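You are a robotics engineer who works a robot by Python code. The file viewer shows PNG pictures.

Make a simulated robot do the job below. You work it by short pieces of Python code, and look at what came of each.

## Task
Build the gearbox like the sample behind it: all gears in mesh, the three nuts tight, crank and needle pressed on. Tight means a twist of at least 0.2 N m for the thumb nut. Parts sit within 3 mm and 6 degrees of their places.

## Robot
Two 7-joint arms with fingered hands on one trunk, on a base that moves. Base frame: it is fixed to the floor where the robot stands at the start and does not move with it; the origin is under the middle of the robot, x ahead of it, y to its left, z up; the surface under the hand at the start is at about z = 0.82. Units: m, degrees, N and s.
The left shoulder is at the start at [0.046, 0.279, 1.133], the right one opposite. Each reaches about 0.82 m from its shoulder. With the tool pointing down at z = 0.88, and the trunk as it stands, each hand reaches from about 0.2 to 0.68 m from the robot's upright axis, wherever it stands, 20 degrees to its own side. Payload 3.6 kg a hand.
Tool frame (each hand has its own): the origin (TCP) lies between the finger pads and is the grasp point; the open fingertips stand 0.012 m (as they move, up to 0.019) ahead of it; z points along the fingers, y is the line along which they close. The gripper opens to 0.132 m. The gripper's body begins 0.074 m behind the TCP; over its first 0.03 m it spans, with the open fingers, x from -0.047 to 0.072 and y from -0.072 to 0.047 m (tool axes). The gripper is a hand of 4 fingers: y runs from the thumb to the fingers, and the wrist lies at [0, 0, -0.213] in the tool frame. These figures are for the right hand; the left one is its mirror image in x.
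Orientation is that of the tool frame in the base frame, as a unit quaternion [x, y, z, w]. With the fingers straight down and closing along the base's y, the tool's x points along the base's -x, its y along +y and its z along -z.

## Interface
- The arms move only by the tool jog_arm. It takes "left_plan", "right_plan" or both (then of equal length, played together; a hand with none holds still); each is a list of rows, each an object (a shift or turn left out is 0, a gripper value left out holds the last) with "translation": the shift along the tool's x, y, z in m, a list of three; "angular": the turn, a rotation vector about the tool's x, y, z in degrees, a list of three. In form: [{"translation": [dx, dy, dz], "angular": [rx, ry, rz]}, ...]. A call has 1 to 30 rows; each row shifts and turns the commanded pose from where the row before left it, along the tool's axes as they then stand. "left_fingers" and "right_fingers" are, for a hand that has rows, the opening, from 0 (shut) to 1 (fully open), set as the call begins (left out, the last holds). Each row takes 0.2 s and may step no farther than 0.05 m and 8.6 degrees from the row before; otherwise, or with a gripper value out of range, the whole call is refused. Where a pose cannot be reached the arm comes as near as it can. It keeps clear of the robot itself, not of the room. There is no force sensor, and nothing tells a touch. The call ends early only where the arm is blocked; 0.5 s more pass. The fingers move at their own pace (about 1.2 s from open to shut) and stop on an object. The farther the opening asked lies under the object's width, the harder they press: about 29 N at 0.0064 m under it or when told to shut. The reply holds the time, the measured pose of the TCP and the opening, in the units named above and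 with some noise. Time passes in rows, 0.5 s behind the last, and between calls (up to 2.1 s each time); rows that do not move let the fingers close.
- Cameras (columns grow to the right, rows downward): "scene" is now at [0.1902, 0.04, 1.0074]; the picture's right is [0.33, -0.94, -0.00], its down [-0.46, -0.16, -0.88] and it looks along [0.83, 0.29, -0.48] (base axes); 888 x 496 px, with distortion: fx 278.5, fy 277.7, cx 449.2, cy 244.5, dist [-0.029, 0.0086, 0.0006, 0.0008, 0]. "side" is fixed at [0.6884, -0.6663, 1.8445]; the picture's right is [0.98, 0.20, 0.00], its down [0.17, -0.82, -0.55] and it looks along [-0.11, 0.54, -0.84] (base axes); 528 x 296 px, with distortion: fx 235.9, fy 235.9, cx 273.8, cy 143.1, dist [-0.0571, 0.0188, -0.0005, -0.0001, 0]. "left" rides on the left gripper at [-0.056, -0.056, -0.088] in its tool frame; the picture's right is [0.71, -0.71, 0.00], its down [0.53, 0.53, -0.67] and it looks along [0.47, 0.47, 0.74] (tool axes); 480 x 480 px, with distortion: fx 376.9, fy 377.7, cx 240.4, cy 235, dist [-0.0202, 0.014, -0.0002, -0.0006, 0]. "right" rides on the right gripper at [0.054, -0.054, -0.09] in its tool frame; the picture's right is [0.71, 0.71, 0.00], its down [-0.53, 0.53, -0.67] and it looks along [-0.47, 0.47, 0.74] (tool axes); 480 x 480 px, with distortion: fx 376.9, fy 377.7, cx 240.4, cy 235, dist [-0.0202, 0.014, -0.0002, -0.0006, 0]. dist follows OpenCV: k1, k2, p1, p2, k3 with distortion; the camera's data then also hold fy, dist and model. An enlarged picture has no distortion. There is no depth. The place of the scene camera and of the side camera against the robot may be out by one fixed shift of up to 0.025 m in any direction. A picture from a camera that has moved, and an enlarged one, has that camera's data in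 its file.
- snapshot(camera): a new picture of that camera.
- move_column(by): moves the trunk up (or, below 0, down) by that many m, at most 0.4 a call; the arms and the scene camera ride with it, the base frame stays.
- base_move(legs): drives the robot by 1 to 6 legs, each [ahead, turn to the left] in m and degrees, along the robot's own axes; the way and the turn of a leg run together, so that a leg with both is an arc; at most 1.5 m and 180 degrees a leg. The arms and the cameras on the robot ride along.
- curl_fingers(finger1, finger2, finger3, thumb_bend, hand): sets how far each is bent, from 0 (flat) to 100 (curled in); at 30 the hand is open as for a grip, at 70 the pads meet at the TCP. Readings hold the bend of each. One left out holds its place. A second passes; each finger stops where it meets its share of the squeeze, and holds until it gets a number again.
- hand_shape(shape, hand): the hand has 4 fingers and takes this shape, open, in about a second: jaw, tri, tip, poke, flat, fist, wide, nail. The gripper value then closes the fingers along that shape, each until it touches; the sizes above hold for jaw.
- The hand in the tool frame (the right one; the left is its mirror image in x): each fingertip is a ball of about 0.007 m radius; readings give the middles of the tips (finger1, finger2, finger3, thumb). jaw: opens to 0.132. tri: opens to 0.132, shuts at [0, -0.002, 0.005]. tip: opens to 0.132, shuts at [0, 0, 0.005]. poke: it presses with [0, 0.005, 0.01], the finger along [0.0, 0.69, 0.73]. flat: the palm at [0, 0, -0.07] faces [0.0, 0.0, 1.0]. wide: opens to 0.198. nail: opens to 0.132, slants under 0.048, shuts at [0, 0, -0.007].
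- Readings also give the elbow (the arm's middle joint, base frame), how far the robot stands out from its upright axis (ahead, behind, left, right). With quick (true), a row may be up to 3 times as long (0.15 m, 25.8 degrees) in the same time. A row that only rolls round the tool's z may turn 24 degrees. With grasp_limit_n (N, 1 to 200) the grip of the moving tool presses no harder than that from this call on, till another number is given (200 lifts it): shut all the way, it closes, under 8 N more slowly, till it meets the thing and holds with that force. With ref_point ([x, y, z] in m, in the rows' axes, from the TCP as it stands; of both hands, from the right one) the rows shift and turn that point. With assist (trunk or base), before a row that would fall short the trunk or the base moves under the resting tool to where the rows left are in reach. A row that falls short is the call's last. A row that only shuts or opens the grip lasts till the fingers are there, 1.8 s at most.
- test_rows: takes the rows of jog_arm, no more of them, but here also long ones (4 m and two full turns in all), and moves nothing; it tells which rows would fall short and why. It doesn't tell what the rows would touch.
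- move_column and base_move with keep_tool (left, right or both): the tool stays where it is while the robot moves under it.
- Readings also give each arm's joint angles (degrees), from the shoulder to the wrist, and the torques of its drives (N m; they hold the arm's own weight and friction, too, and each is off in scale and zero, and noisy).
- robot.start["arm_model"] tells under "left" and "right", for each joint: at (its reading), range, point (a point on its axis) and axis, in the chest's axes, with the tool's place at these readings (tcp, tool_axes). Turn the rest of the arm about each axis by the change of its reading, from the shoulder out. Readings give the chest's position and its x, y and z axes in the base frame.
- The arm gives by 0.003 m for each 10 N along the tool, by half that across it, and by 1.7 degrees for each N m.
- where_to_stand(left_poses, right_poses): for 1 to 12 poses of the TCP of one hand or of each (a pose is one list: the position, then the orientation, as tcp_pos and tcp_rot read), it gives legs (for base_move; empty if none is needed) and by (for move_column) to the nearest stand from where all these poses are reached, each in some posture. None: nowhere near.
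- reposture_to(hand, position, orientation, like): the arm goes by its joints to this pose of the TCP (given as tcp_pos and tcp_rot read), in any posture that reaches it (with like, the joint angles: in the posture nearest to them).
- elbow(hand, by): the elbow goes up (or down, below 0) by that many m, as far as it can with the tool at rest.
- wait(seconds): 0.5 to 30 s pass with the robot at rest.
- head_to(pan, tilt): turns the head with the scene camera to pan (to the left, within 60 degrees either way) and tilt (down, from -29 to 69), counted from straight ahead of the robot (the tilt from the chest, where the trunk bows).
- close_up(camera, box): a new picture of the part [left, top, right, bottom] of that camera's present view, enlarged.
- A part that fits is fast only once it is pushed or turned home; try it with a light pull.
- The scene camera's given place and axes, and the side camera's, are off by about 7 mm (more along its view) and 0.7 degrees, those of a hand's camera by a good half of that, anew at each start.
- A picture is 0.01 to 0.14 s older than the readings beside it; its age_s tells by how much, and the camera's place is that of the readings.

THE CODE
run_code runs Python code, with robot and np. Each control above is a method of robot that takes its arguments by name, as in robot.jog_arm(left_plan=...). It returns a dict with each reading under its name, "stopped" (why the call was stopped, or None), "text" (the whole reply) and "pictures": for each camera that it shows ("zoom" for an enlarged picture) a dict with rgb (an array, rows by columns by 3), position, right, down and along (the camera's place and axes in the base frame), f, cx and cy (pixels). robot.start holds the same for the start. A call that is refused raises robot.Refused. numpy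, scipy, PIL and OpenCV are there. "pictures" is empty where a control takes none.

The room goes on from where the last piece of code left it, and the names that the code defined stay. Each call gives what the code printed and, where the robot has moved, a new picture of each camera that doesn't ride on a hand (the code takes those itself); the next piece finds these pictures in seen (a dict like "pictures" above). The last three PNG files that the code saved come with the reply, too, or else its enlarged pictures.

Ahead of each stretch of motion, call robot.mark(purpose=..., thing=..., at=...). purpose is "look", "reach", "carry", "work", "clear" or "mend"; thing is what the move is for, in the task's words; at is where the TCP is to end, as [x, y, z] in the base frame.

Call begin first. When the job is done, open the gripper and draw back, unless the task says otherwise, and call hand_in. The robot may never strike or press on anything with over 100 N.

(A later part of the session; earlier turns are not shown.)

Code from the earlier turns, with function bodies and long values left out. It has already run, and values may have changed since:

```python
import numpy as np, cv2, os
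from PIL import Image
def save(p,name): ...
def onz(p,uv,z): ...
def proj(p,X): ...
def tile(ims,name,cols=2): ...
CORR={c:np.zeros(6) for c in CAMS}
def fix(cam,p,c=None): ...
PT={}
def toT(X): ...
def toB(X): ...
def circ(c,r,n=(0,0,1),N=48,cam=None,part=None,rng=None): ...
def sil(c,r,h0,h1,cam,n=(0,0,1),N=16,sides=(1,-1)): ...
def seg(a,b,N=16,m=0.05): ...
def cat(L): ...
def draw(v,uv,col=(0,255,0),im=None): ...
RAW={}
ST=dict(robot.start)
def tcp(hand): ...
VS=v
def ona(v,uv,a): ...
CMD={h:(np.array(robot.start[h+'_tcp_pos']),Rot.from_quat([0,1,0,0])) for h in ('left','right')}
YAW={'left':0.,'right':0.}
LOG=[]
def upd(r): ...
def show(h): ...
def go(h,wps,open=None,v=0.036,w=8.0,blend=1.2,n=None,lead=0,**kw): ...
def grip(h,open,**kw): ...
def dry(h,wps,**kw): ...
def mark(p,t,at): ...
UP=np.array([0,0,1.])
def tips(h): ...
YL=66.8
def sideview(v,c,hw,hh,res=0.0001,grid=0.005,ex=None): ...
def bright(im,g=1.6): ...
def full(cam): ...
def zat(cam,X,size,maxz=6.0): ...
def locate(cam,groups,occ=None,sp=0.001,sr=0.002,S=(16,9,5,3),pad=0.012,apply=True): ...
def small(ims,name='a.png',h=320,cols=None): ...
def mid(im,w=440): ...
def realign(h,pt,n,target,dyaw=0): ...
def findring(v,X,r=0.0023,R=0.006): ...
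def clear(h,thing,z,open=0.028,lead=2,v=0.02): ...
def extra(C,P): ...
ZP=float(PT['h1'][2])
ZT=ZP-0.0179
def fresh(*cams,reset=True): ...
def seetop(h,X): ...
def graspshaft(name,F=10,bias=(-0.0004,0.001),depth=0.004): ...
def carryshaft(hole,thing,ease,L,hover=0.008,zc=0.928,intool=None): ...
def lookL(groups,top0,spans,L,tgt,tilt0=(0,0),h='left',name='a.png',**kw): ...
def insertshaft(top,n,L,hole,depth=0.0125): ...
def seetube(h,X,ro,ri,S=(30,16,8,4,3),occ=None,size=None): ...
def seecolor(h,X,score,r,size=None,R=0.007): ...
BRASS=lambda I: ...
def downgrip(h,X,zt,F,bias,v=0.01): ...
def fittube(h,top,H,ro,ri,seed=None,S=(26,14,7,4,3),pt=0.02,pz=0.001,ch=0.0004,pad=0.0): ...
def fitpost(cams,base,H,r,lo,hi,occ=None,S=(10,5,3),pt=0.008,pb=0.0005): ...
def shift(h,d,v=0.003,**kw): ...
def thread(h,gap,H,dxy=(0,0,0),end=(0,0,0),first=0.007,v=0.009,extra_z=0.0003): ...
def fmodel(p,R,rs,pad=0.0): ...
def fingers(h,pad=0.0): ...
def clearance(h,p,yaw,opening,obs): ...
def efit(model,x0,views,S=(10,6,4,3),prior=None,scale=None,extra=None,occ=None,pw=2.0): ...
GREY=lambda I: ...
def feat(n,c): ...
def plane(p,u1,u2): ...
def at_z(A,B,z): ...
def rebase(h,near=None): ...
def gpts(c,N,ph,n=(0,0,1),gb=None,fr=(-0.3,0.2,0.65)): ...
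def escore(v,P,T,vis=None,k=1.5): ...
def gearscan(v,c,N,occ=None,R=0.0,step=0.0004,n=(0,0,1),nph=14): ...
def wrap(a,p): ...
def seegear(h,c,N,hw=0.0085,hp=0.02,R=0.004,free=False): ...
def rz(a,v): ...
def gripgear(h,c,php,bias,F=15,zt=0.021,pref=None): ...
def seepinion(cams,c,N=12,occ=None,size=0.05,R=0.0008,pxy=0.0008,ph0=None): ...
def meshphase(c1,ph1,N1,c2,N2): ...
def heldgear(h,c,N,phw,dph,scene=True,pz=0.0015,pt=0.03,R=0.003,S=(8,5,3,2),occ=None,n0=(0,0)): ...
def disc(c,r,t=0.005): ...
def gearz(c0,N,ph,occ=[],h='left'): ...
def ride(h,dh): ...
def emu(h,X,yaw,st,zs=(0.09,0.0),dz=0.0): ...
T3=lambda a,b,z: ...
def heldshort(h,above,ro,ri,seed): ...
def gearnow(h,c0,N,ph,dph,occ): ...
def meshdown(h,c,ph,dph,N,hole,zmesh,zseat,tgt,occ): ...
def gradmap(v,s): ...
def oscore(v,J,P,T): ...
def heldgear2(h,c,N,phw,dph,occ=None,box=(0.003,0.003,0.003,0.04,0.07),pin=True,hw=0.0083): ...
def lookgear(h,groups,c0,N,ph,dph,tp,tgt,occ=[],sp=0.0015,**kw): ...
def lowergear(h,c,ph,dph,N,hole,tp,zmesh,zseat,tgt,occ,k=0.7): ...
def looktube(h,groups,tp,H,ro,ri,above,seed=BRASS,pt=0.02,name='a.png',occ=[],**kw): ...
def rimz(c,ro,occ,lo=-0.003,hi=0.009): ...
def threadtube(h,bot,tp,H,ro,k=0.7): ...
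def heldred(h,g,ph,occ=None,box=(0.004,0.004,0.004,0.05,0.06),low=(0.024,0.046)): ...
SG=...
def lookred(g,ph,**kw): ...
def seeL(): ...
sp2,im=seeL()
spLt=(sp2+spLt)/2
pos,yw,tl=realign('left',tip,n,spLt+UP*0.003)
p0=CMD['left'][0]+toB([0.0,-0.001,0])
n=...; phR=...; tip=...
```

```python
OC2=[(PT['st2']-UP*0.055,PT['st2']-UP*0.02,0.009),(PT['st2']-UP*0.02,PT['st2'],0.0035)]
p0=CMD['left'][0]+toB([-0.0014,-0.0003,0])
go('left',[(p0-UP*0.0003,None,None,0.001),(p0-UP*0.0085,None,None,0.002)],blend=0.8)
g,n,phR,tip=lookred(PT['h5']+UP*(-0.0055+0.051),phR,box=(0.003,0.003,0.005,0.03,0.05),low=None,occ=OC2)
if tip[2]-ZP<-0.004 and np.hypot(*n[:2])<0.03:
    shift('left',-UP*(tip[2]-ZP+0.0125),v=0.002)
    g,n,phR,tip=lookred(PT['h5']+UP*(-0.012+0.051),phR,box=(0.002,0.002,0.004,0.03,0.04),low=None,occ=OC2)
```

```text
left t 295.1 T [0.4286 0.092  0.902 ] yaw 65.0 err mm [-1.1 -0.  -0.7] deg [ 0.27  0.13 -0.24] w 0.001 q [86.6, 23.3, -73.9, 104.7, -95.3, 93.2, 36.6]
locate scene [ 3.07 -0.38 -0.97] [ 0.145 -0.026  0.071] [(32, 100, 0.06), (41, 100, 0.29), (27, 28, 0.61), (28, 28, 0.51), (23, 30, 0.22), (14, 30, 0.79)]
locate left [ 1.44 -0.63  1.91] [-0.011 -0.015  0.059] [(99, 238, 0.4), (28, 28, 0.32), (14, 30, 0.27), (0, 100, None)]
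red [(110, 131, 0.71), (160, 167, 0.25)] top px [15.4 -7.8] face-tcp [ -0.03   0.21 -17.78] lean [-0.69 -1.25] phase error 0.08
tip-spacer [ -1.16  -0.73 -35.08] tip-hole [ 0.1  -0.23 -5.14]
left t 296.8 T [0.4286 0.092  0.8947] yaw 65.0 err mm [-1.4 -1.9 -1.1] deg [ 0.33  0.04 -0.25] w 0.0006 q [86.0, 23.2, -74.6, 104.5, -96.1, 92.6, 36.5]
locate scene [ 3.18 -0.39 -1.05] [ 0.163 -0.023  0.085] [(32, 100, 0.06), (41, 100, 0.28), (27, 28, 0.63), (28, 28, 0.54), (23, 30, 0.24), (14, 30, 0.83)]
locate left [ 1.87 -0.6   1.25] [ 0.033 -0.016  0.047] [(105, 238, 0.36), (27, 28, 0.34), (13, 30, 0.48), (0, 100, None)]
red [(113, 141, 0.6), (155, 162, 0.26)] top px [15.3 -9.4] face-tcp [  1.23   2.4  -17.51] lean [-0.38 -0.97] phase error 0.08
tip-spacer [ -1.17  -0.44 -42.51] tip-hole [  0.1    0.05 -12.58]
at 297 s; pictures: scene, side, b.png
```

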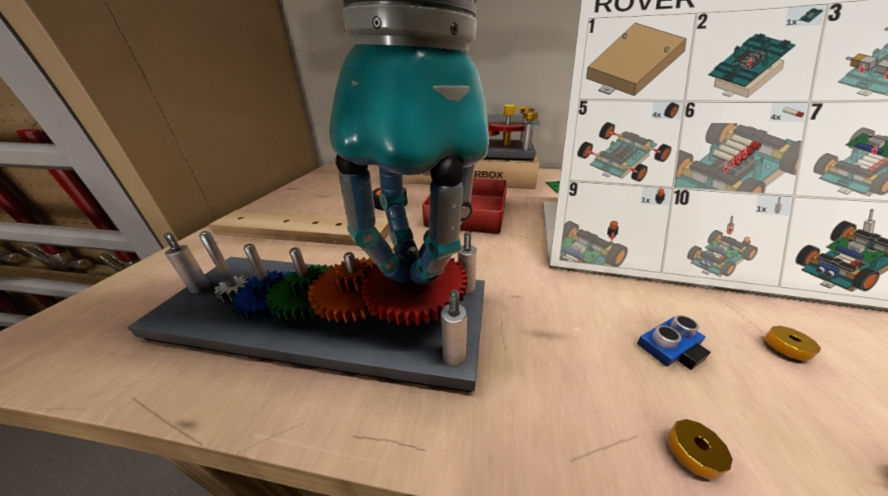

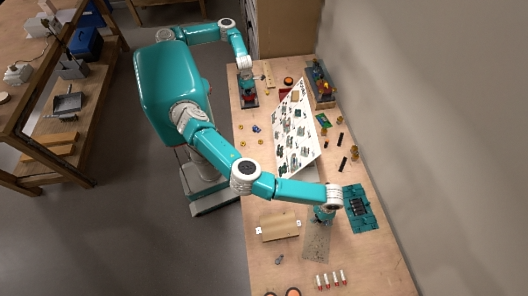

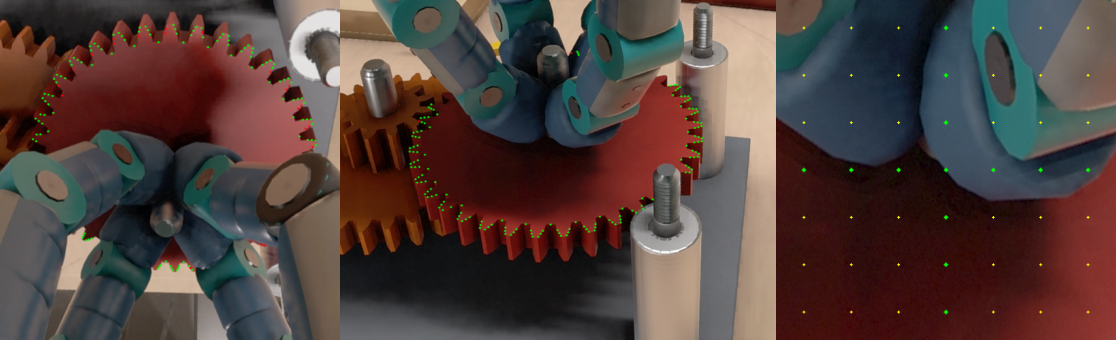

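```python
p0=CMD['left'][0].copy(); pk=toB([0.425,0.375,0.995]); mark('clear','shaft with the red gear',pk)
go('left',[(p0+UP*0.035,None,None,0.015),(toB([0.43,0.16,0.965]),YL+15,(0,0),0.032),(pk,YL+90,None,0.034)],open=0.036,lead=2)
fresh('left','scene'); locate('scene',SG,sp=0.004,sr=0.003,S=(40,25,12,6,3),pad=0.02)
save(zat('scene',PT['h3']+UP*0.03,0.12),'a.png'); Image.fromarray(bright(RAW['left']['rgb'],1.3)).save('b.png')
ims=[]
for k,H in (('h1',0.0645),('h2',0.0552),('h3',0.0552),('h4',0.0552),('h5',0.0635)):
    vs=zat('scene',PT[k]+UP*H,0.03); ims.append(bright(sideview(vs,PT[k]+UP*0.055,0.008,0.014,0.0001)))
small(ims,'c.png',280)
```

```text
left t 301.9 T [0.425 0.375 0.995] yaw 156.8 err mm [-1.1 -0.3 -1.8] deg [ 0.05  0.22 -0.45] w 0.0353 q [78.5, 71.3, -60.5, 112.0, -81.1, 95.6, 88.9]
locate scene [ 3.37 -0.64 -1.06] [ 0.179 -0.001  0.095] [(32, 100, 0.11), (41, 100, 0.24), (27, 28, 0.63), (28, 28, 0.53), (23, 30, 0.24), (15, 30, 0.93)]
at 302 s; pictures: scene, side, a.png, b.png, c.png
```

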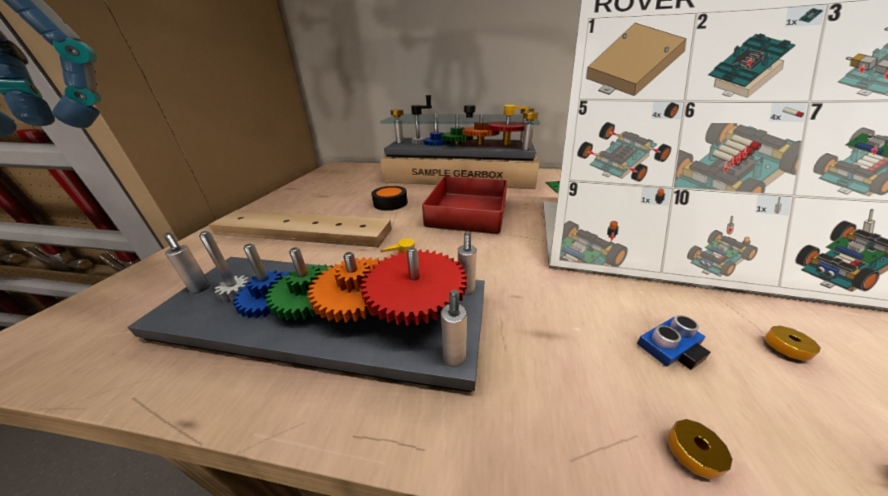

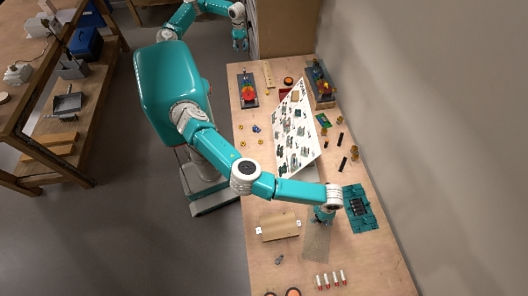

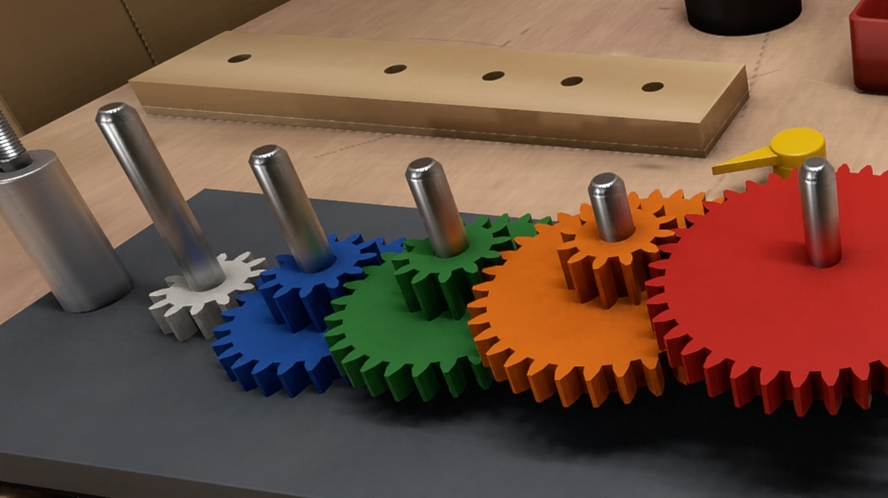

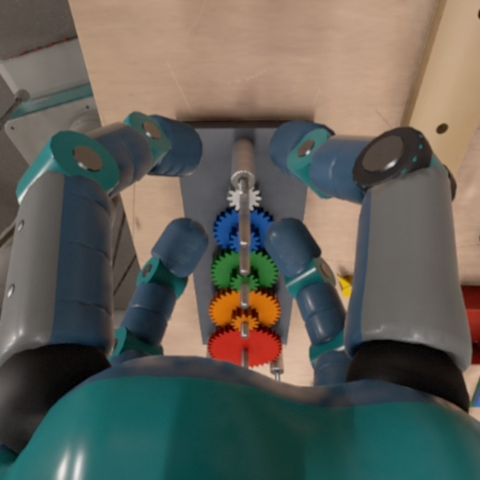

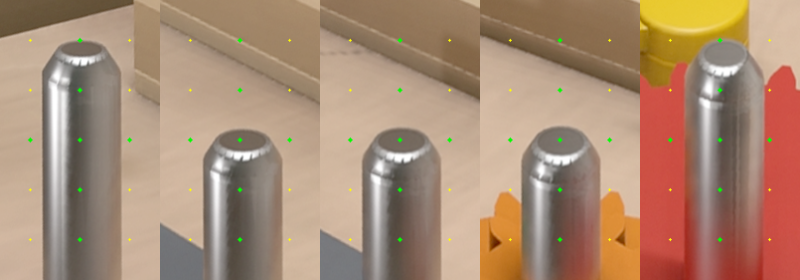

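```python
fresh('right'); K=PT['knob'].copy(); ang=np.radians(-112+21.83); U=np.array([np.cos(ang),np.sin(ang),0]); Vv=np.cross(UP,U)
a=zat('right',K-UP*0.008,0.045); b=zat('right',K-UP*0.02-U*0.073,0.03); c_=zat('right',K-UP*0.02+U*0.11,0.09); d=zat('right',K-UP*0.02-U*0.05+Vv*0.052,0.03)
tile([bright(i['rgb'],1.3) for i in (a,b,c_)],'a.png',3)
print(toT(tcp('right')[0]))
for k,uv in dict(knob_top=(494,105),head_l=(465,120),head_r=(526,120),head_bot=(497,140),stem_l=(481,155),stem_r=(519,155),knob_bot=(500,164)).items(): print(k,ona(VS,uv,0.8492)*1000)
```

```text
[ 0.6293 -0.6302  0.8899]
knob_top [849.2     95.5729 951.3404]
head_l [849.2    106.9083 946.4348]
head_r [849.2     84.4305 946.0848]
head_bot [849.2     96.0012 939.4233]
stem_l [849.2    102.6162 934.3495]
stem_r [849.2     88.477  934.1198]
knob_bot [849.2     95.948  931.1116]
at 302 s; pictures: a.png
```

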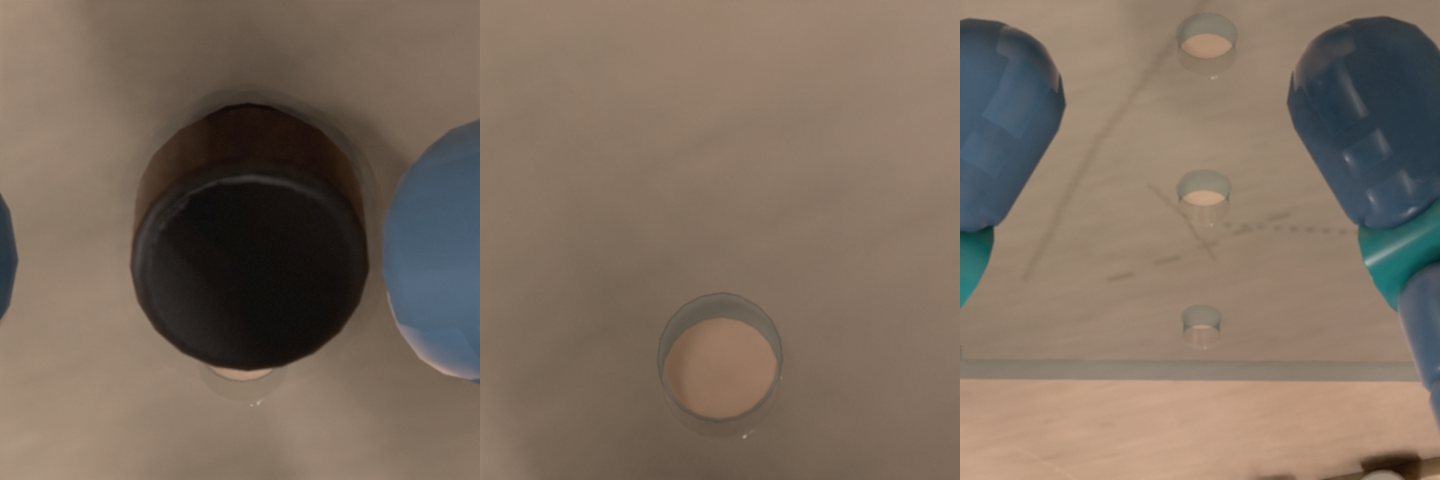

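```python
src='''
CH={'st1':(0.143,0),'h1':(0.103,0),'h2':(0.065,0),'h3':(0.023,0),'h4':(-0.023,0),'h5':(-0.073,0),'st2':(-0.109,0.036),'st3':(-0.109,-0.036)}
CV=dict(t=0.005,rs=0.0046,rt=0.0037,u0=-0.125,u1=0.159,w=0.052,kr=0.011,kh=0.021)
def cframe(x):
    """x: knob foot (3), heading of the single-stud end, lean x, lean y"""
    n=np.array([x[4],x[5],1]); n/=np.linalg.norm(n); u=np.array([np.cos(x[3]),np.sin(x[3]),0]); u=u-(u@n)*n; u/=np.linalg.norm(u)
    return np.array(x[:3]),u,np.cross(n,u),n
def cpt(x,u_,v_,z=0):
    o,u,v,n=cframe(x); return o+u*u_+v*v_+n*z
def cfeat(x,name,cam,G=None):
    G=G or CV; o,u,v,n=cframe(x); p=lambda a,b,z=0:o+u*a+v*b+n*z
    if name in CH:
        r=G['rs'] if name[0]=='h' else G['rt']; c=p(*CH[name])
        return cat([circ(c-n*G['t'],r,n,N=32),circ(c,r,n,N=32,cam=cam,part='near',rng=70)])
    if name=='knob': return cat([circ(p(0,0,G['kh']-0.001),G['kr']-0.0002,n,N=48,cam=cam,part='far',rng=85),sil(p(0,0,G['kh']),G['kr'],-0.002,-0.008,cam,n,N=6)])
    e,z=name[:-1],(0 if name[-1]=='t' else -G['t'])
    A={'E1':((G['u1'],-G['w']),(G['u1'],G['w'])),'E0':((G['u0'],-G['w']),(G['u0'],G['w'])),'Lp':((G['u0'],G['w']),(G['u1'],G['w'])),'Lm':((G['u0'],-G['w']),(G['u1'],-G['w']))}[e]
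    return seg(p(*A[0],z),p(*A[1],z),30 if e[0]=='E' else 90,0.02)
'''
open('lib20.py','w').write(src); exec(src)
h5p=onz(b,(720-480,356),ZT); h2p=onz(c_,(1207-960,36),ZT); s1p=onz(c_,(1202-960,320),ZT)
print(np.linalg.norm(h5p-h2p),np.linalg.norm(s1p-h5p)); uu=(s1p-h5p)/np.linalg.norm(s1p-h5p)
x0=np.r_[h5p+uu*0.073+UP*0.005,np.arctan2(uu[1],uu[0]),0,0]
e=zat('right',cpt(x0,-0.05,0.052),0.04); f=zat('right',cpt(x0,-0.05,-0.052),0.04); b=zat('right',cpt(x0,-0.073,0),0.03)
views=[a,b,c_,e,f]; names=[['knob'],['h5'],['h2','h1','st1','E1b','E1t'],['Lpb'],['Lmb']]
def model(x,i,v):
    G=dict(CV,t=x[4],rs=x[5],rt=x[6],u1=x[7],w=x[8],kr=x[9],kh=x[10]); xx=np.r_[x[0],x[1],ZT+x[4]+x[11],x[2],0,0]
    return cat([cfeat(xx,n,v,G) for n in names[i]])
x,q,ims=efit(model,[x0[0],x0[1],x0[3],0,0.005,0.0046,0.0037,0.159,0.052,0.011,0.021,0],views,S=(14,8,5,3),prior=[.002,.002,.02,1,.001,.0005,.0005,.001,.001,.0005,.002,.002],occ=fingers('right'))
print(q); print(toT([x[0],x[1],0]),np.degrees(x[2])-21.83,x[4:]*1000); small(ims,'a.png',300); xc=x.copy()
```

```text
0.08823822786362838 0.16745053499247398
[(0, 36, None), (35, 48, 0.63), (26, 204, 1.38), (5, 90, 0.31), (5, 90, 0.08)]
[ 0.6143 -0.6794  0.    ] -111.94479791981938 [  6.3863   5.0651   3.6985 159.1749  51.9743  11.      21.      -1.7334]
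at 302 s; pictures: a.png
```

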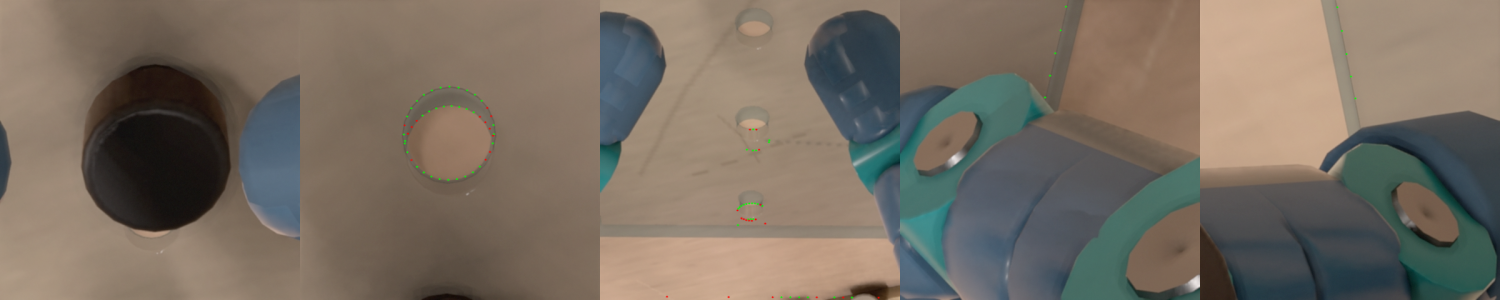

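```python
import os, inspect
fresh('right','scene','side','left')
show('right'); show('left')
Image.fromarray(np.hstack([RAW['right']['rgb'],RAW['left']['rgb']])).save('a.png')
Image.fromarray(RAW['scene']['rgb']).save('b.png')
Image.fromarray(cv2.resize(RAW['side']['rgb'],None,fx=2,fy=2,interpolation=cv2.INTER_CUBIC)).save('c.png')
print(xc, toT(xc[:3]), np.degrees(xc[3])-21.83, CV)
print(ST['right_fingertips'])
```

```text
right t 301.9 T [ 0.632  -0.633   0.8858] yaw -135.0 err mm [-3.6  1.6  4.1] deg [-0.15  0.06 -0.18] w 0.0389 q [50.6, 89.7, -64.5, 49.4, 106.2, -79.5, 51.8]
left t 301.9 T [0.425 0.375 0.995] yaw 156.8 err mm [-1.1 -0.3 -1.8] deg [ 0.05  0.22 -0.45] w 0.0353 q [78.5, 71.3, -60.5, 112.0, -81.1, 95.6, 88.9]
[ 0.8229 -0.4022 -1.5728  0.      0.0064  0.0051  0.0037  0.1592  0.052   0.011   0.021  -0.0017] [ 0.6143 -0.6794 -1.5728] -21.83 {'t': 0.005, 'rs': 0.0046, 'rt': 0.0037, 'u0': -0.125, 'u1': 0.159, 'w': 0.052, 'kr': 0.011, 'kh': 0.021}
[[0.0268, -0.0002, 0.0045], [-0.0006, 0.0262, 0.0058], [-0.0276, 0.0001, 0.0059], [-0.0006, -0.0272, 0.0047]]
at 302 s; pictures: a.png, b.png, c.png
```

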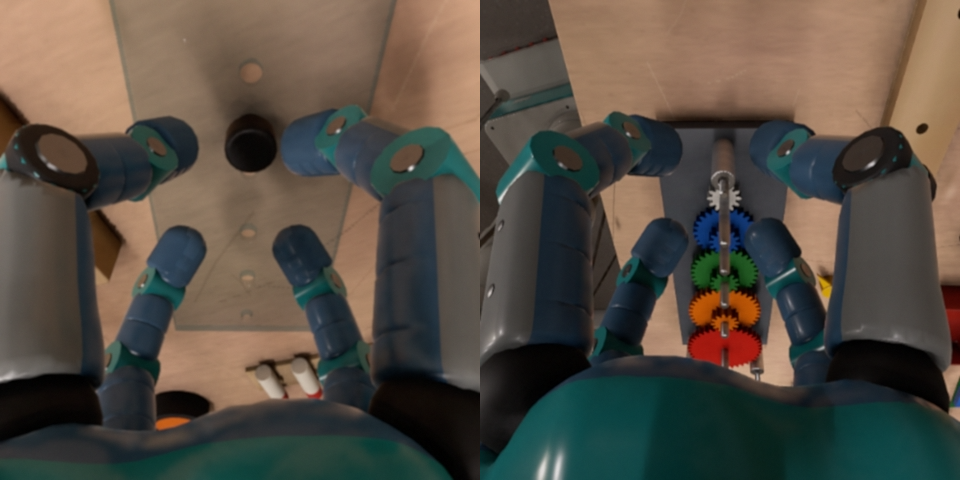

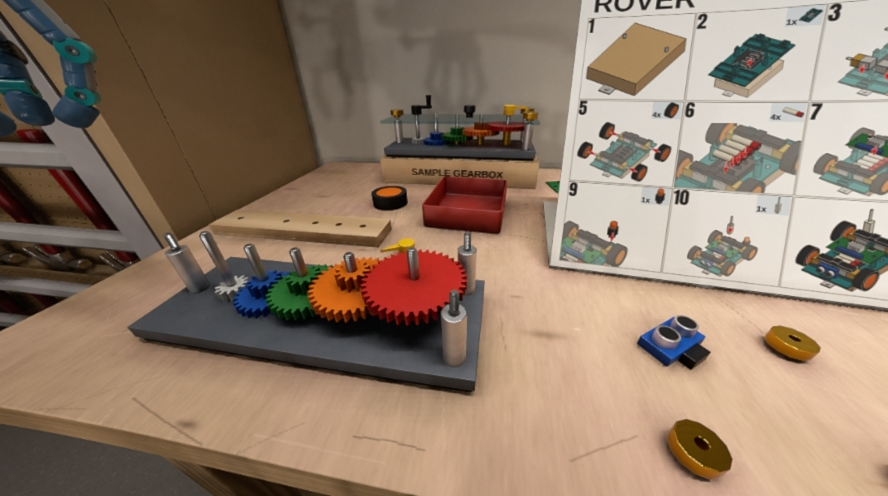

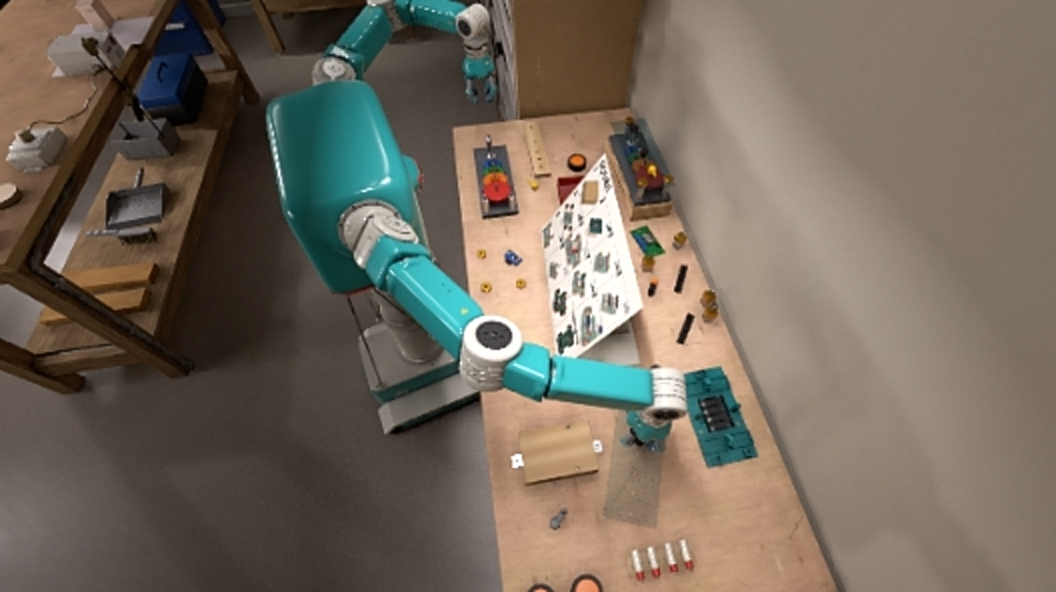

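```python
fr=full('right')
zc=ZT+0.005
for uv in [(251,72),(249,233),(248,279),(246,316),(175,329),(335,329)]:
    print(uv,toT(onz(fr,uv,zc)))
u0=np.radians(-111.95+21.83)
uu=np.array([np.cos(u0),np.sin(u0),0])
k0=onz(fr,(251,72),zc)+0.023*uu
x0=np.r_[k0,u0,0,0]
F=fingers('right',0.001)
vs=[zat('right',k0+UP*0.005,0.075),zat('right',k0+uu*0.11,0.12),full('right')]
names=[['h4','knob'],['h2','h1','st1','E1t'],['Lpt','Lmt']]
def model(x,i,v):
    G=dict(CV,t=x[4],rs=x[5],rt=x[6],u1=x[7],w=x[8],kr=x[9],kh=x[10])
    xx=np.r_[x[0],x[1],ZT+x[4]+x[11],x[3],0,0]
    return cat([cfeat(xx,n,v,G) for n in names[i]])
xs=np.r_[k0[:2],0,u0,0.005,0.0046,0.0037,0.159,0.052,0.011,0.021,0]
x,q,ims=efit(model,xs,vs,S=(16,10,6,3),prior=[.005,.005,1,.05,.002,.002,.002,.003,.003,.002,.003,.004],occ=F,scale=[1e-3]*3+[.01]+[1e-3]*8)
print(x.round(5),q,toT([x[0],x[1],0]),np.degrees(x[3])-21.83)
xc=x
Image.fromarray(np.hstack(ims)).save('a.png')
```

```text
(251, 72) [ 0.6421 -0.61    0.8248]
(249, 233) [ 0.6098 -0.6909  0.8248]
(248, 279) [ 0.5953 -0.7267  0.8248]
(246, 316) [ 0.5799 -0.7624  0.8248]
(175, 329) [ 0.5261 -0.7581  0.8248]
(335, 329) [ 0.6339 -0.8009  0.8248]
[ 0.8228 -0.3519  0.     -1.5759  0.0051  0.0049  0.004   0.1588  0.0518  0.0108  0.0208 -0.0001] [(66, 84, 0.35), (154, 174, 0.32), (53, 180, 0.06)] [ 0.633  -0.6326  0.    ] -112.12041134997638
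at 302 s; pictures: a.png
```

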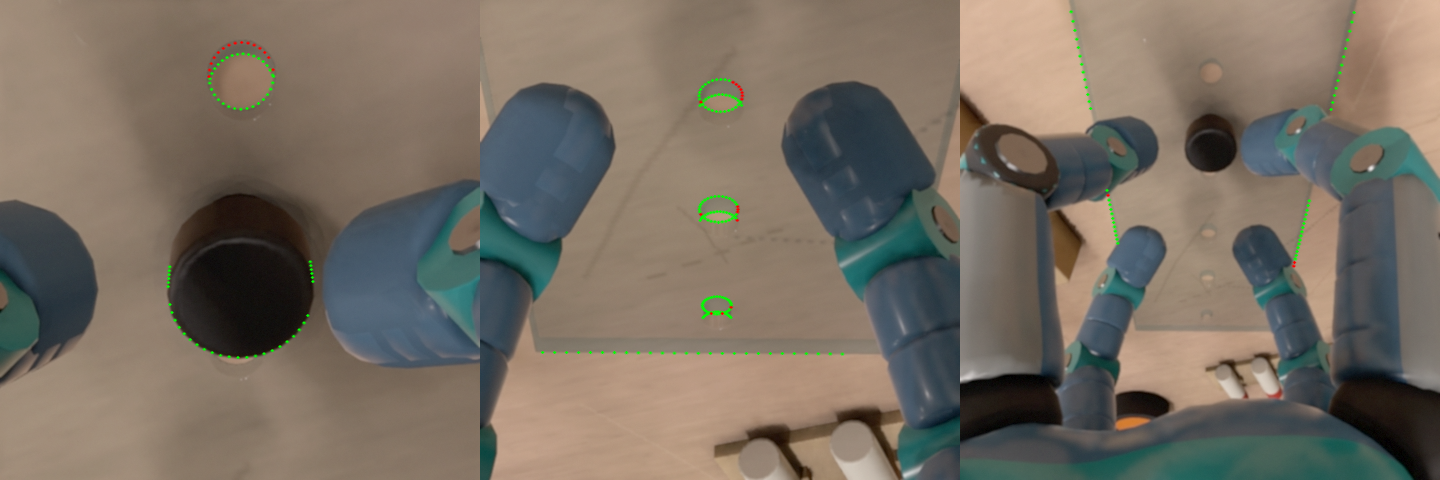

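```python
CV.update(t=0.005,rs=0.0049,rt=0.004,u1=0.159,w=0.052,kr=0.0108,kh=0.0208)
K0=np.array([xc[0],xc[1],ZT+0.005]); hd0=xc[3]
# average readings for a steadier pose
print(toT(tcp('right')[0]), toT(K0))
mark('reach','cover',K0+UP*0.014)
pT=tcp('right')[0]; d=K0+UP*0.014-pT; p0=CMD['right'][0].copy()
go('right',[(p0+d*[1,1,0.5],None,None,0.014),(p0+d,None,None,0.008)])
fresh('right')
print(toT(tcp('right')[0]-K0)*1000, ST['right_fingertips'])
v=zat('right',K0+UP*0.012,0.07)
Image.fromarray(np.hstack([RAW['right']['rgb'],bright(v['rgb'])])).save('a.png')
```

```text
[ 0.6293 -0.6302  0.8899] [ 0.633  -0.6326  0.8248]
right t 303.7 T [ 0.6357 -0.6354  0.8348] yaw -135.0 err mm [-2.  -1.1  4.2] deg [-0.32 -0.13 -0.18] w 0.0393 q [46.9, 83.5, -64.1, 42.6, 106.2, -75.2, 48.6]
[ 0.46   -3.1209 14.1741] [[0.0268, -0.0002, 0.0045], [-0.0002, 0.0263, 0.005], [-0.0271, 0.0, 0.0048], [-0.0006, -0.0272, 0.0047]]
at 304 s; pictures: scene, side, a.png
```

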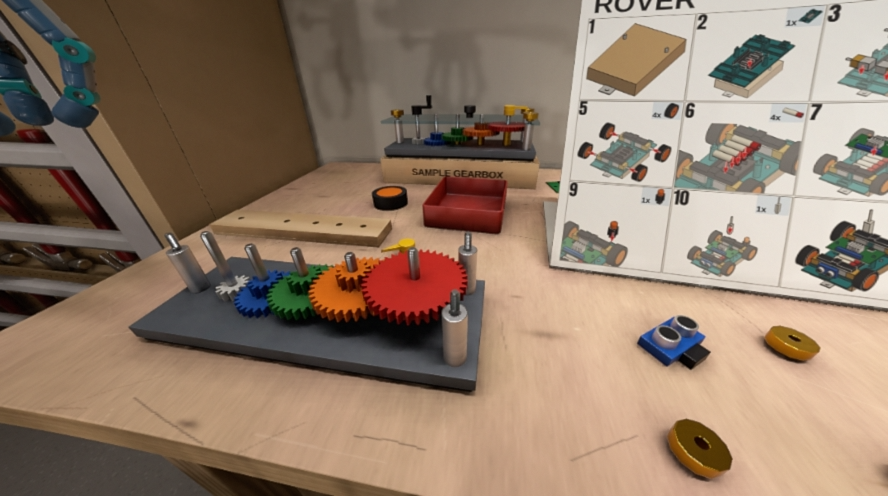

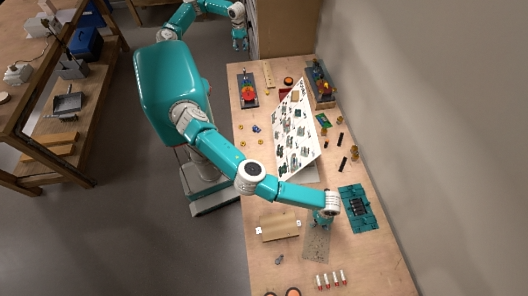

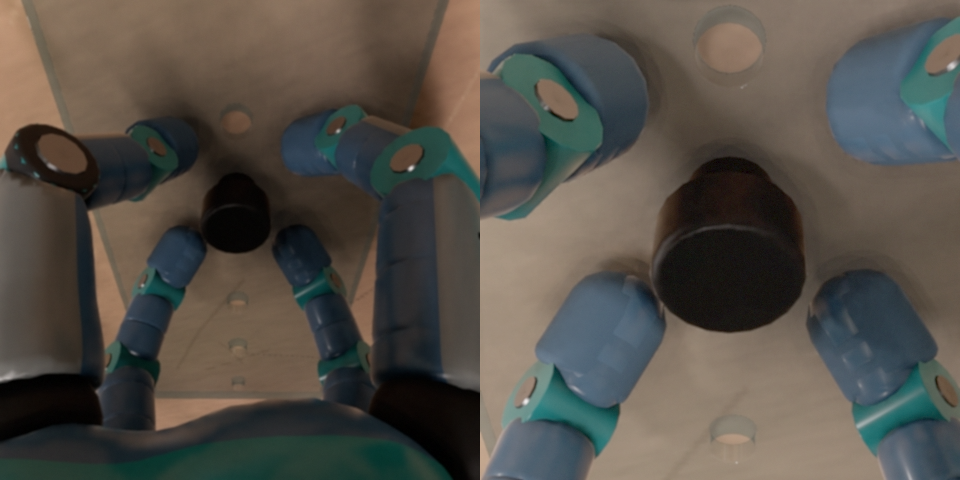

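```python
src='''
def heldcover(h,x0,S=(14,8,5,3),prior=(.003,.003,.003,.03,.03,.03),occ=None,more=[]):
    F=fingers(h,0.001)+(occ or []); x0=np.array(x0,float)
    vs=[zat(h,cpt(x0,-0.008,0,0.005),0.075),zat(h,cpt(x0,0.11,0),0.13),full(h)]
    nm=[['h4','knob'],['h2','h1','st1','E1t'],['Lpt','Lmt']]
    for cam,c,size,n in more: vs.append(zat(cam,cpt(x0,*c),size)); nm.append(n)
    x,q,ims=efit(lambda x,i,v:cat([cfeat(x,n,v) for n in nm[i]]),x0,vs,S=S,prior=list(prior),occ=F,scale=[1e-3]*3+[.01]*3)
    p,R=tcp(h); o,u,v,n=cframe(x)
    print('cover',q,'foot T',toT(o).round(4),'foot-tcp',(toT(o-p)*1000).round(2),'head T %.2f'%(np.degrees(x[3])-21.83),'lean u,v (deg, end up +) %.2f %.2f'%(np.degrees(u[2]),np.degrees(v[2])))
    return x,ims
'''
open('lib21.py','w').write(src); exec(src)
x,ims=heldcover('right',np.r_[K0,hd0,0,0])
Image.fromarray(np.hstack(ims)).save('a.png')
```

```text
cover [(73, 84, 0.64), (161, 174, 0.34), (40, 180, 0.16)] foot T [ 0.6341 -0.6332  0.8252] foot-tcp [  0.72   2.56 -13.85] head T -112.14 lean u,v (deg, end up +) 0.05 0.12
at 304 s; pictures: a.png
```

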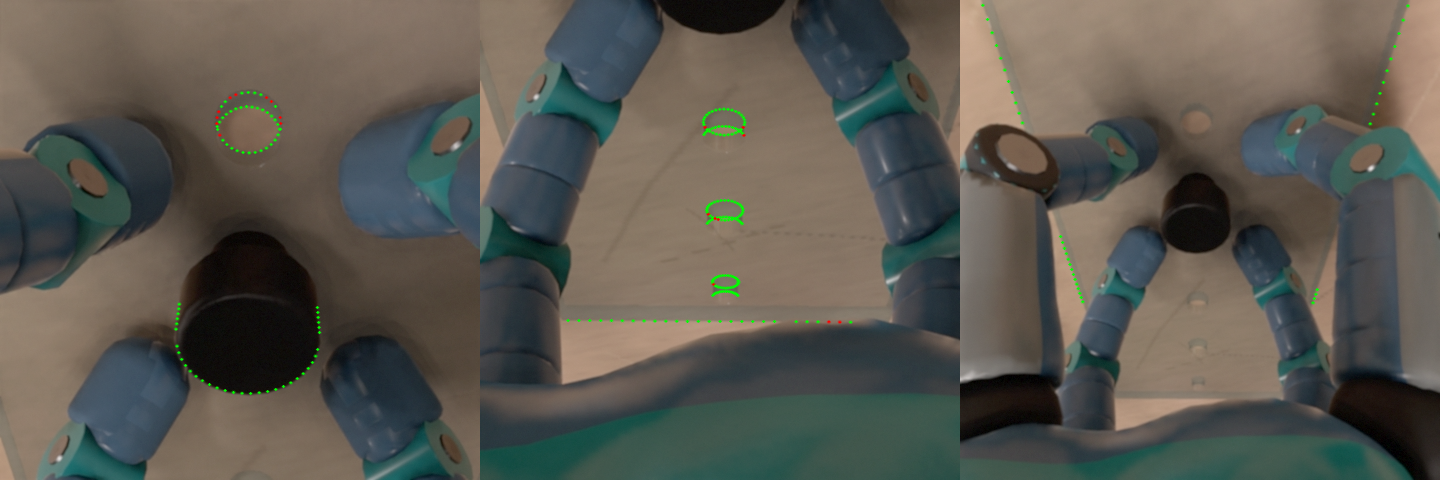

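```python
d=x[:3]-tcp('right')[0]; d[2]=0
shift('right',d*0.9,quiet=True)
grip('right',0,grasp_limit_n=200); print(ST['right_fingertips'])
fresh('right')
x,ims=heldcover('right',x)
Image.fromarray(np.hstack(ims)).save('a.png')
# dry run of the carry
dyaw=90-(np.degrees(x[3])-21.83); print(dyaw)
y0=YAW['right']; p0=CMD['right'][0].copy()
wps=[(p0+UP*0.03,None,None,0.012),(toB([0.60,-0.66,0.94]),y0+10,None,0.025),(toB([0.46,-0.66,0.965]),y0+110,None,0.03),(toB([0.45,-0.60,0.97]),y0+190,None,0.03),(toB([0.45,-0.40,0.97]),y0+dyaw,None,0.036),(toB([0.45,-0.05,0.96]),None,None,0.036),(toB([0.428,0.167,0.945]),None,None,0.03)]
print(dry('right',wps))
```

```text
right t 305.3 T [ 0.6363 -0.6331  0.8348] yaw -135.0 err mm [-2.2 -1.3  3.8] deg [-0.26  0.02 -0.18] w 0.0258 q [46.9, 83.6, -64.1, 43.1, 106.2, -75.1, 49.1]
[[0.021, -0.0002, 0.005], [0.0004, 0.0201, 0.005], [-0.0197, 0.0004, 0.0053], [0.0008, -0.019, 0.0047]]
cover [(65, 84, 0.53), (154, 174, 0.33), (26, 180, 0.23)] foot T [ 0.6356 -0.6332  0.8249] foot-tcp [  1.8    0.33 -13.68] head T -112.12 lean u,v (deg, end up +) 0.04 0.15
202.1163777631819
every row is in reach
at 305 s; pictures: scene, side, a.png
```

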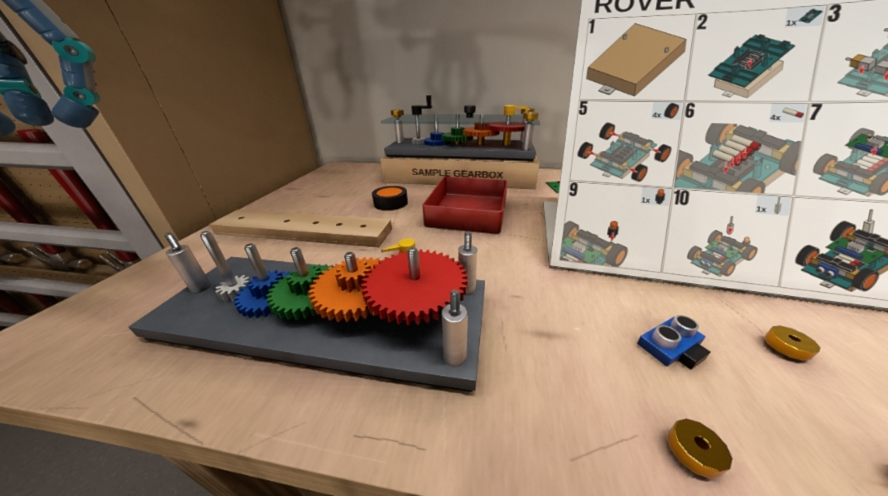

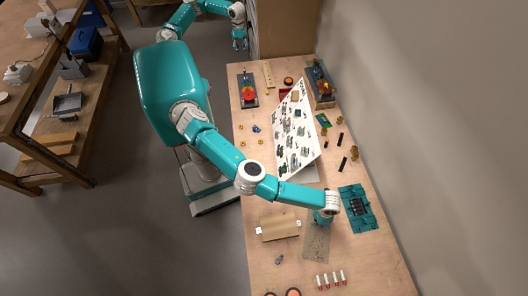

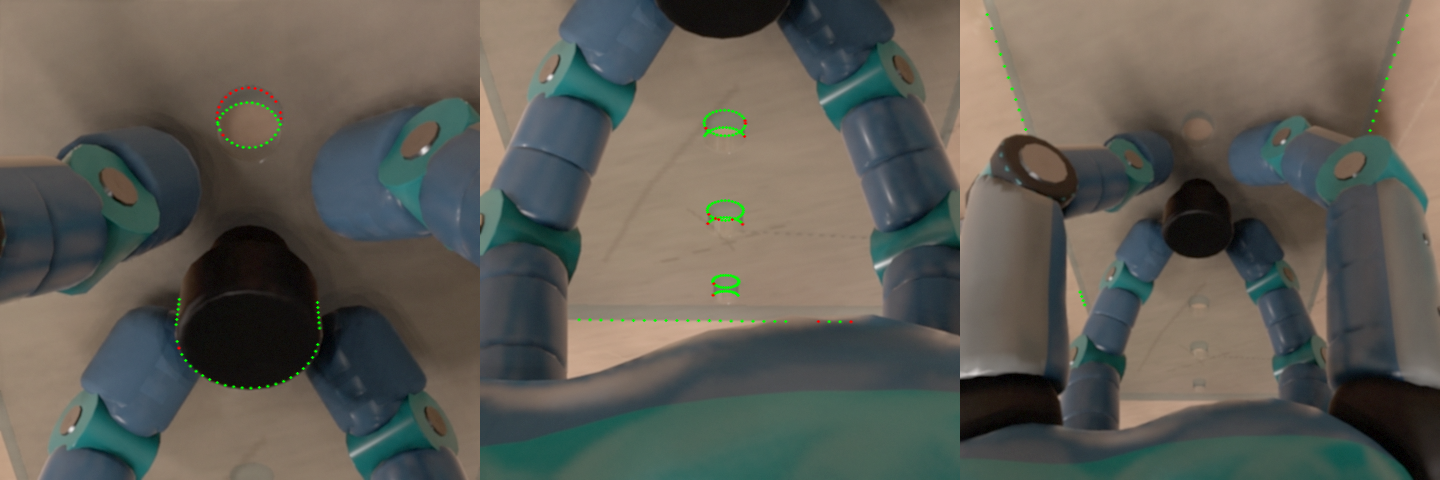

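```python
r=robot.snapshot(camera='right'); print(r['text'][:1500]); print([k for k in r])
fresh('right')
v=zat('right',cpt(x,0,0,0.01),0.07)
P=tips('right')
im=draw(v,proj(v,P),(255,0,0),im=bright(v['rgb']))
im=draw(v,proj(v,circ(cpt(x,0,0,0.009),0.0108)[0]),im=im)
for p in P: im=draw(v,proj(v,circ(p,0.007,p-v['position'])[0]),(255,255,0),im=im)
Image.fromarray(cv2.resize(im,None,fx=2,fy=2,interpolation=cv2.INTER_CUBIC)).save('a.png')
print([(l['t'],l['right_grip_width']) for l in LOG[-40:] if 'right_grip_width' in l])
```

```text
taken
['stopped', 'text', 'taken', 'pictures']
[(214.2, 0.021), (216.7, 0.0398), (222.1, 0.0317), (223.7, 0.0317), (225.4, 0.0109), (229.5, 0.0109), (230.6, 0.0108), (232.5, 0.0114), (233.8, 0.0108), (235.3, 0.0107), (236.8, 0.0101), (239.1, 0.0109), (242.0, 0.0106), (247.8, 0.0106), (249.1, 0.0105), (251.0, 0.0102), (253.5, 0.0105), (256.0, 0.0299), (257.8, 0.0313), (259.3, 0.0313), (260.6, 0.0112), (263.3, 0.0101), (264.3, 0.0101), (266.2, 0.0101), (268.7, 0.0105), (271.7, 0.0293), (275.8, 0.0389), (279.4, 0.0389), (280.9, 0.0389), (282.4, 0.0389), (287.7, 0.0389), (288.6, 0.0389), (290.9, 0.0389), (293.0, 0.0389), (295.1, 0.0389), (296.8, 0.0389), (301.9, 0.0389), (303.7, 0.0393), (304.6, 0.04), (305.3, 0.0258)]
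at 305 s; pictures: a.png
```

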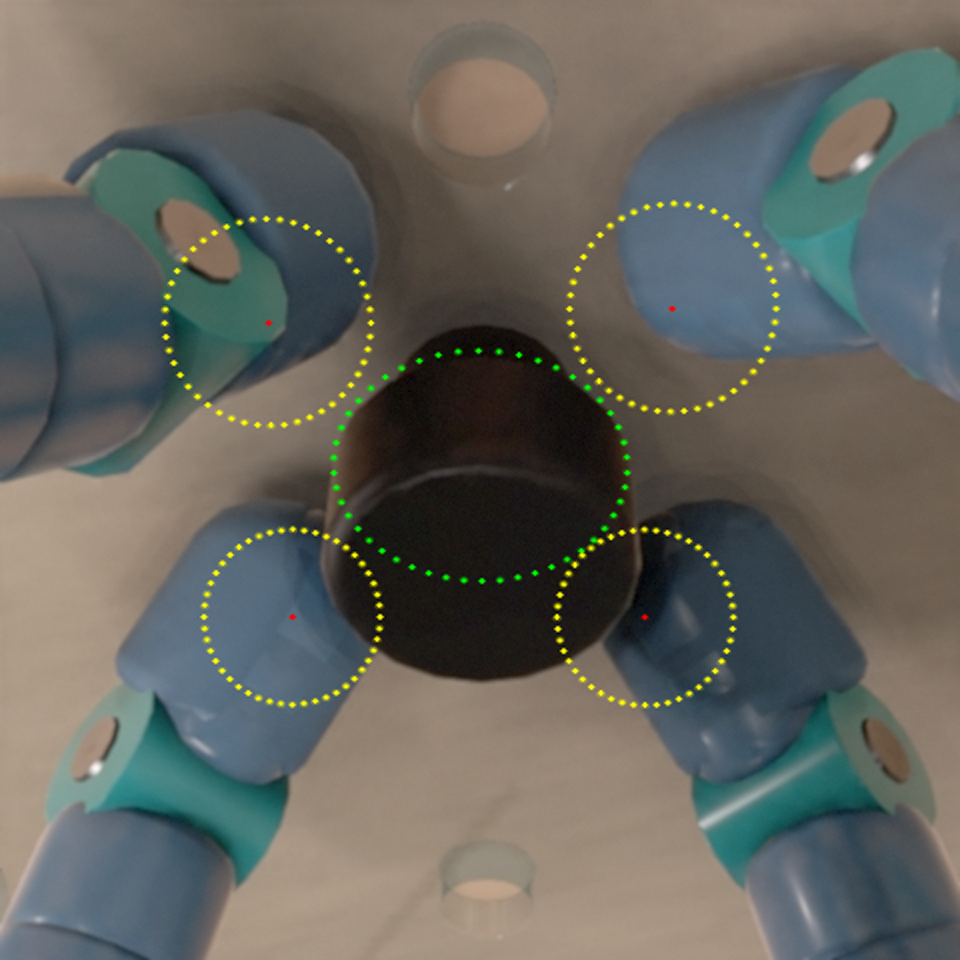

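```python
r=robot.wait(seconds=0.5); upd(r); print(r['text'])
fresh('right')
v=zat('right',cpt(x,0,0,0.01),0.07)
P=tips('right')
im=draw(v,proj(v,P),(255,0,0),im=bright(v['rgb']))
for a,b,rr in fingers('right')[:-1:3]: im=draw(v,proj(v,circ(a,rr,a-v['position'])[0]),(255,255,0),im=im)
Image.fromarray(cv2.resize(im,None,fx=2,fy=2,interpolation=cv2.INTER_CUBIC)).save('a.png')
```

```text
t: 305.8
left_tcp_pos: [0.2536, 0.5055, 0.9932]
left_tcp_rot: [0.979, -0.206, -0.001, 0.001]
left_grip_width: 0.0353
left_shape: jaw
left_bend: [59.0, 59.0, 59.0, 60.0]
left_fingertips: [[-0.0236, -0.0001, 0.0049], [-0.0006, 0.0252, 0.0047], [0.0254, -0.0004, 0.005], [-0.0005, -0.0245, 0.0058]]
left_joint angles: [78.5, 71.3, -60.5, 112.1, -81.1, 95.7, 88.9]
left_joint torques: [12.0, 5.13, 5.13, -0.27, -0.09, 0.06, 0.04]
left_elbow: [-0.0179, 0.5885, 1.1781]
right_tcp_pos: [0.8239, -0.3527, 0.8387]
right_tcp_rot: [0.925, 0.381, 0.0, 0.003]
right_grip_width: 0.018
right_shape: jaw
right_bend: [65.0, 64.0, 63.0, 65.0]
right_fingertips: [[0.0145, 0.0002, 0.0052], [-0.0001, 0.0169, 0.0055], [-0.0181, 0.0003, 0.0055], [-0.0004, -0.015, 0.005]]
right_joint angles: [46.9, 83.6, -64.1, 43.1, 106.2, -75.1, 49.1]
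right_joint torques: [10.44, 13.89, 2.4, -0.66, 0.15, -0.06, -0.03]
right_elbow: [0.5427, -0.3439, 1.1192]
trunk travel left (down, up): [-0.4, 0.276]
robot x, y, heading: [0.0743, 0.0237, 36.1]
stands out: [0.482, 0.26, 0.578, 0.797]
chest position: [0.0837, 0.0301, 1.1226]
chest axes: [[0.8091, 0.5864, -0.0383], [-0.5868, 0.8097, -0.0004], [0.0308, 0.0228, 0.9993]]
head pan, tilt: [-5.1, 31.0]
at 306 s; pictures: scene, side, a.png
```

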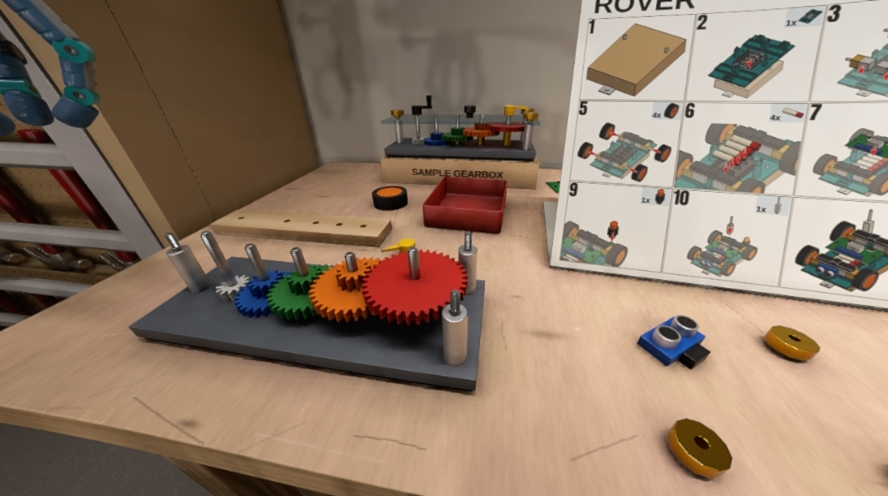

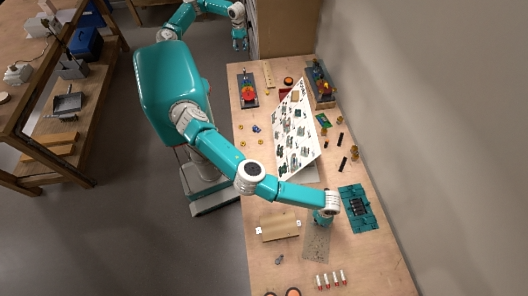

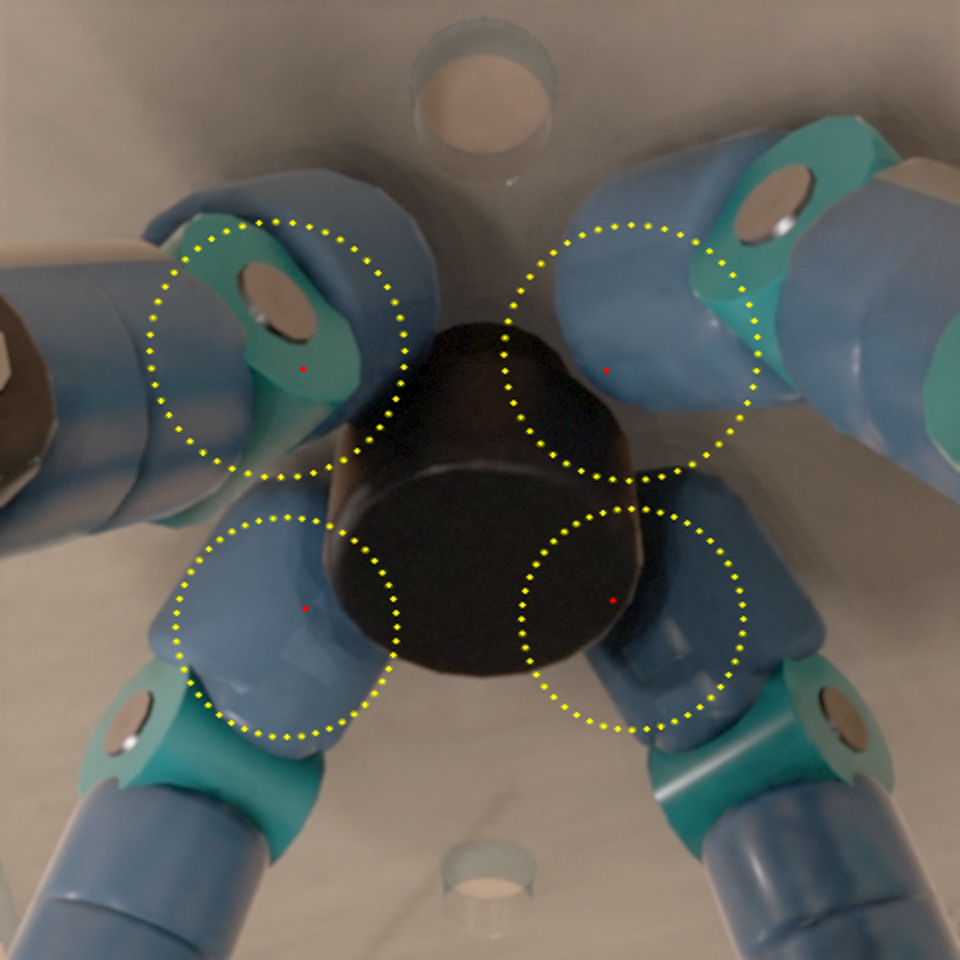

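```python
fresh('left','right')
ims=[]
for h in ('left','right'):
    v=zat(h,tcp(h)[0]-UP*0.005,0.085)
    im=draw(v,proj(v,tips(h)),(255,0,0),im=bright(v['rgb']))
    for a,b,rr in fingers(h)[:-1:3]: im=draw(v,proj(v,circ(a,rr,a-v['position'])[0]),(255,255,0),im=im)
    ims.append(im)
    p,R=tcp(h); print(h,R.inv().apply(v['position']-p),R.inv().apply(RAW[h]['position']-p),CORR[h])
Image.fromarray(cv2.resize(np.hstack(ims),None,fx=1.5,fy=1.5,interpolation=cv2.INTER_CUBIC)).save('a.png')
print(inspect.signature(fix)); import dis
x,ims=heldcover('right',x)
```

```text
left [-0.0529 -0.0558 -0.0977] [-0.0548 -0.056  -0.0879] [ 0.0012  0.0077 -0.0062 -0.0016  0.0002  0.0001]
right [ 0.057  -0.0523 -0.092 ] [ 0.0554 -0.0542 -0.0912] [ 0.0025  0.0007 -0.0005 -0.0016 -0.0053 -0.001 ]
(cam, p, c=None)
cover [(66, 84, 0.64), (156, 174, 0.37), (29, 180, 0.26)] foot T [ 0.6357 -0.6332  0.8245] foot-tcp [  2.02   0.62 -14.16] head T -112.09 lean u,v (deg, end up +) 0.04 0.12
at 306 s; pictures: a.png
```

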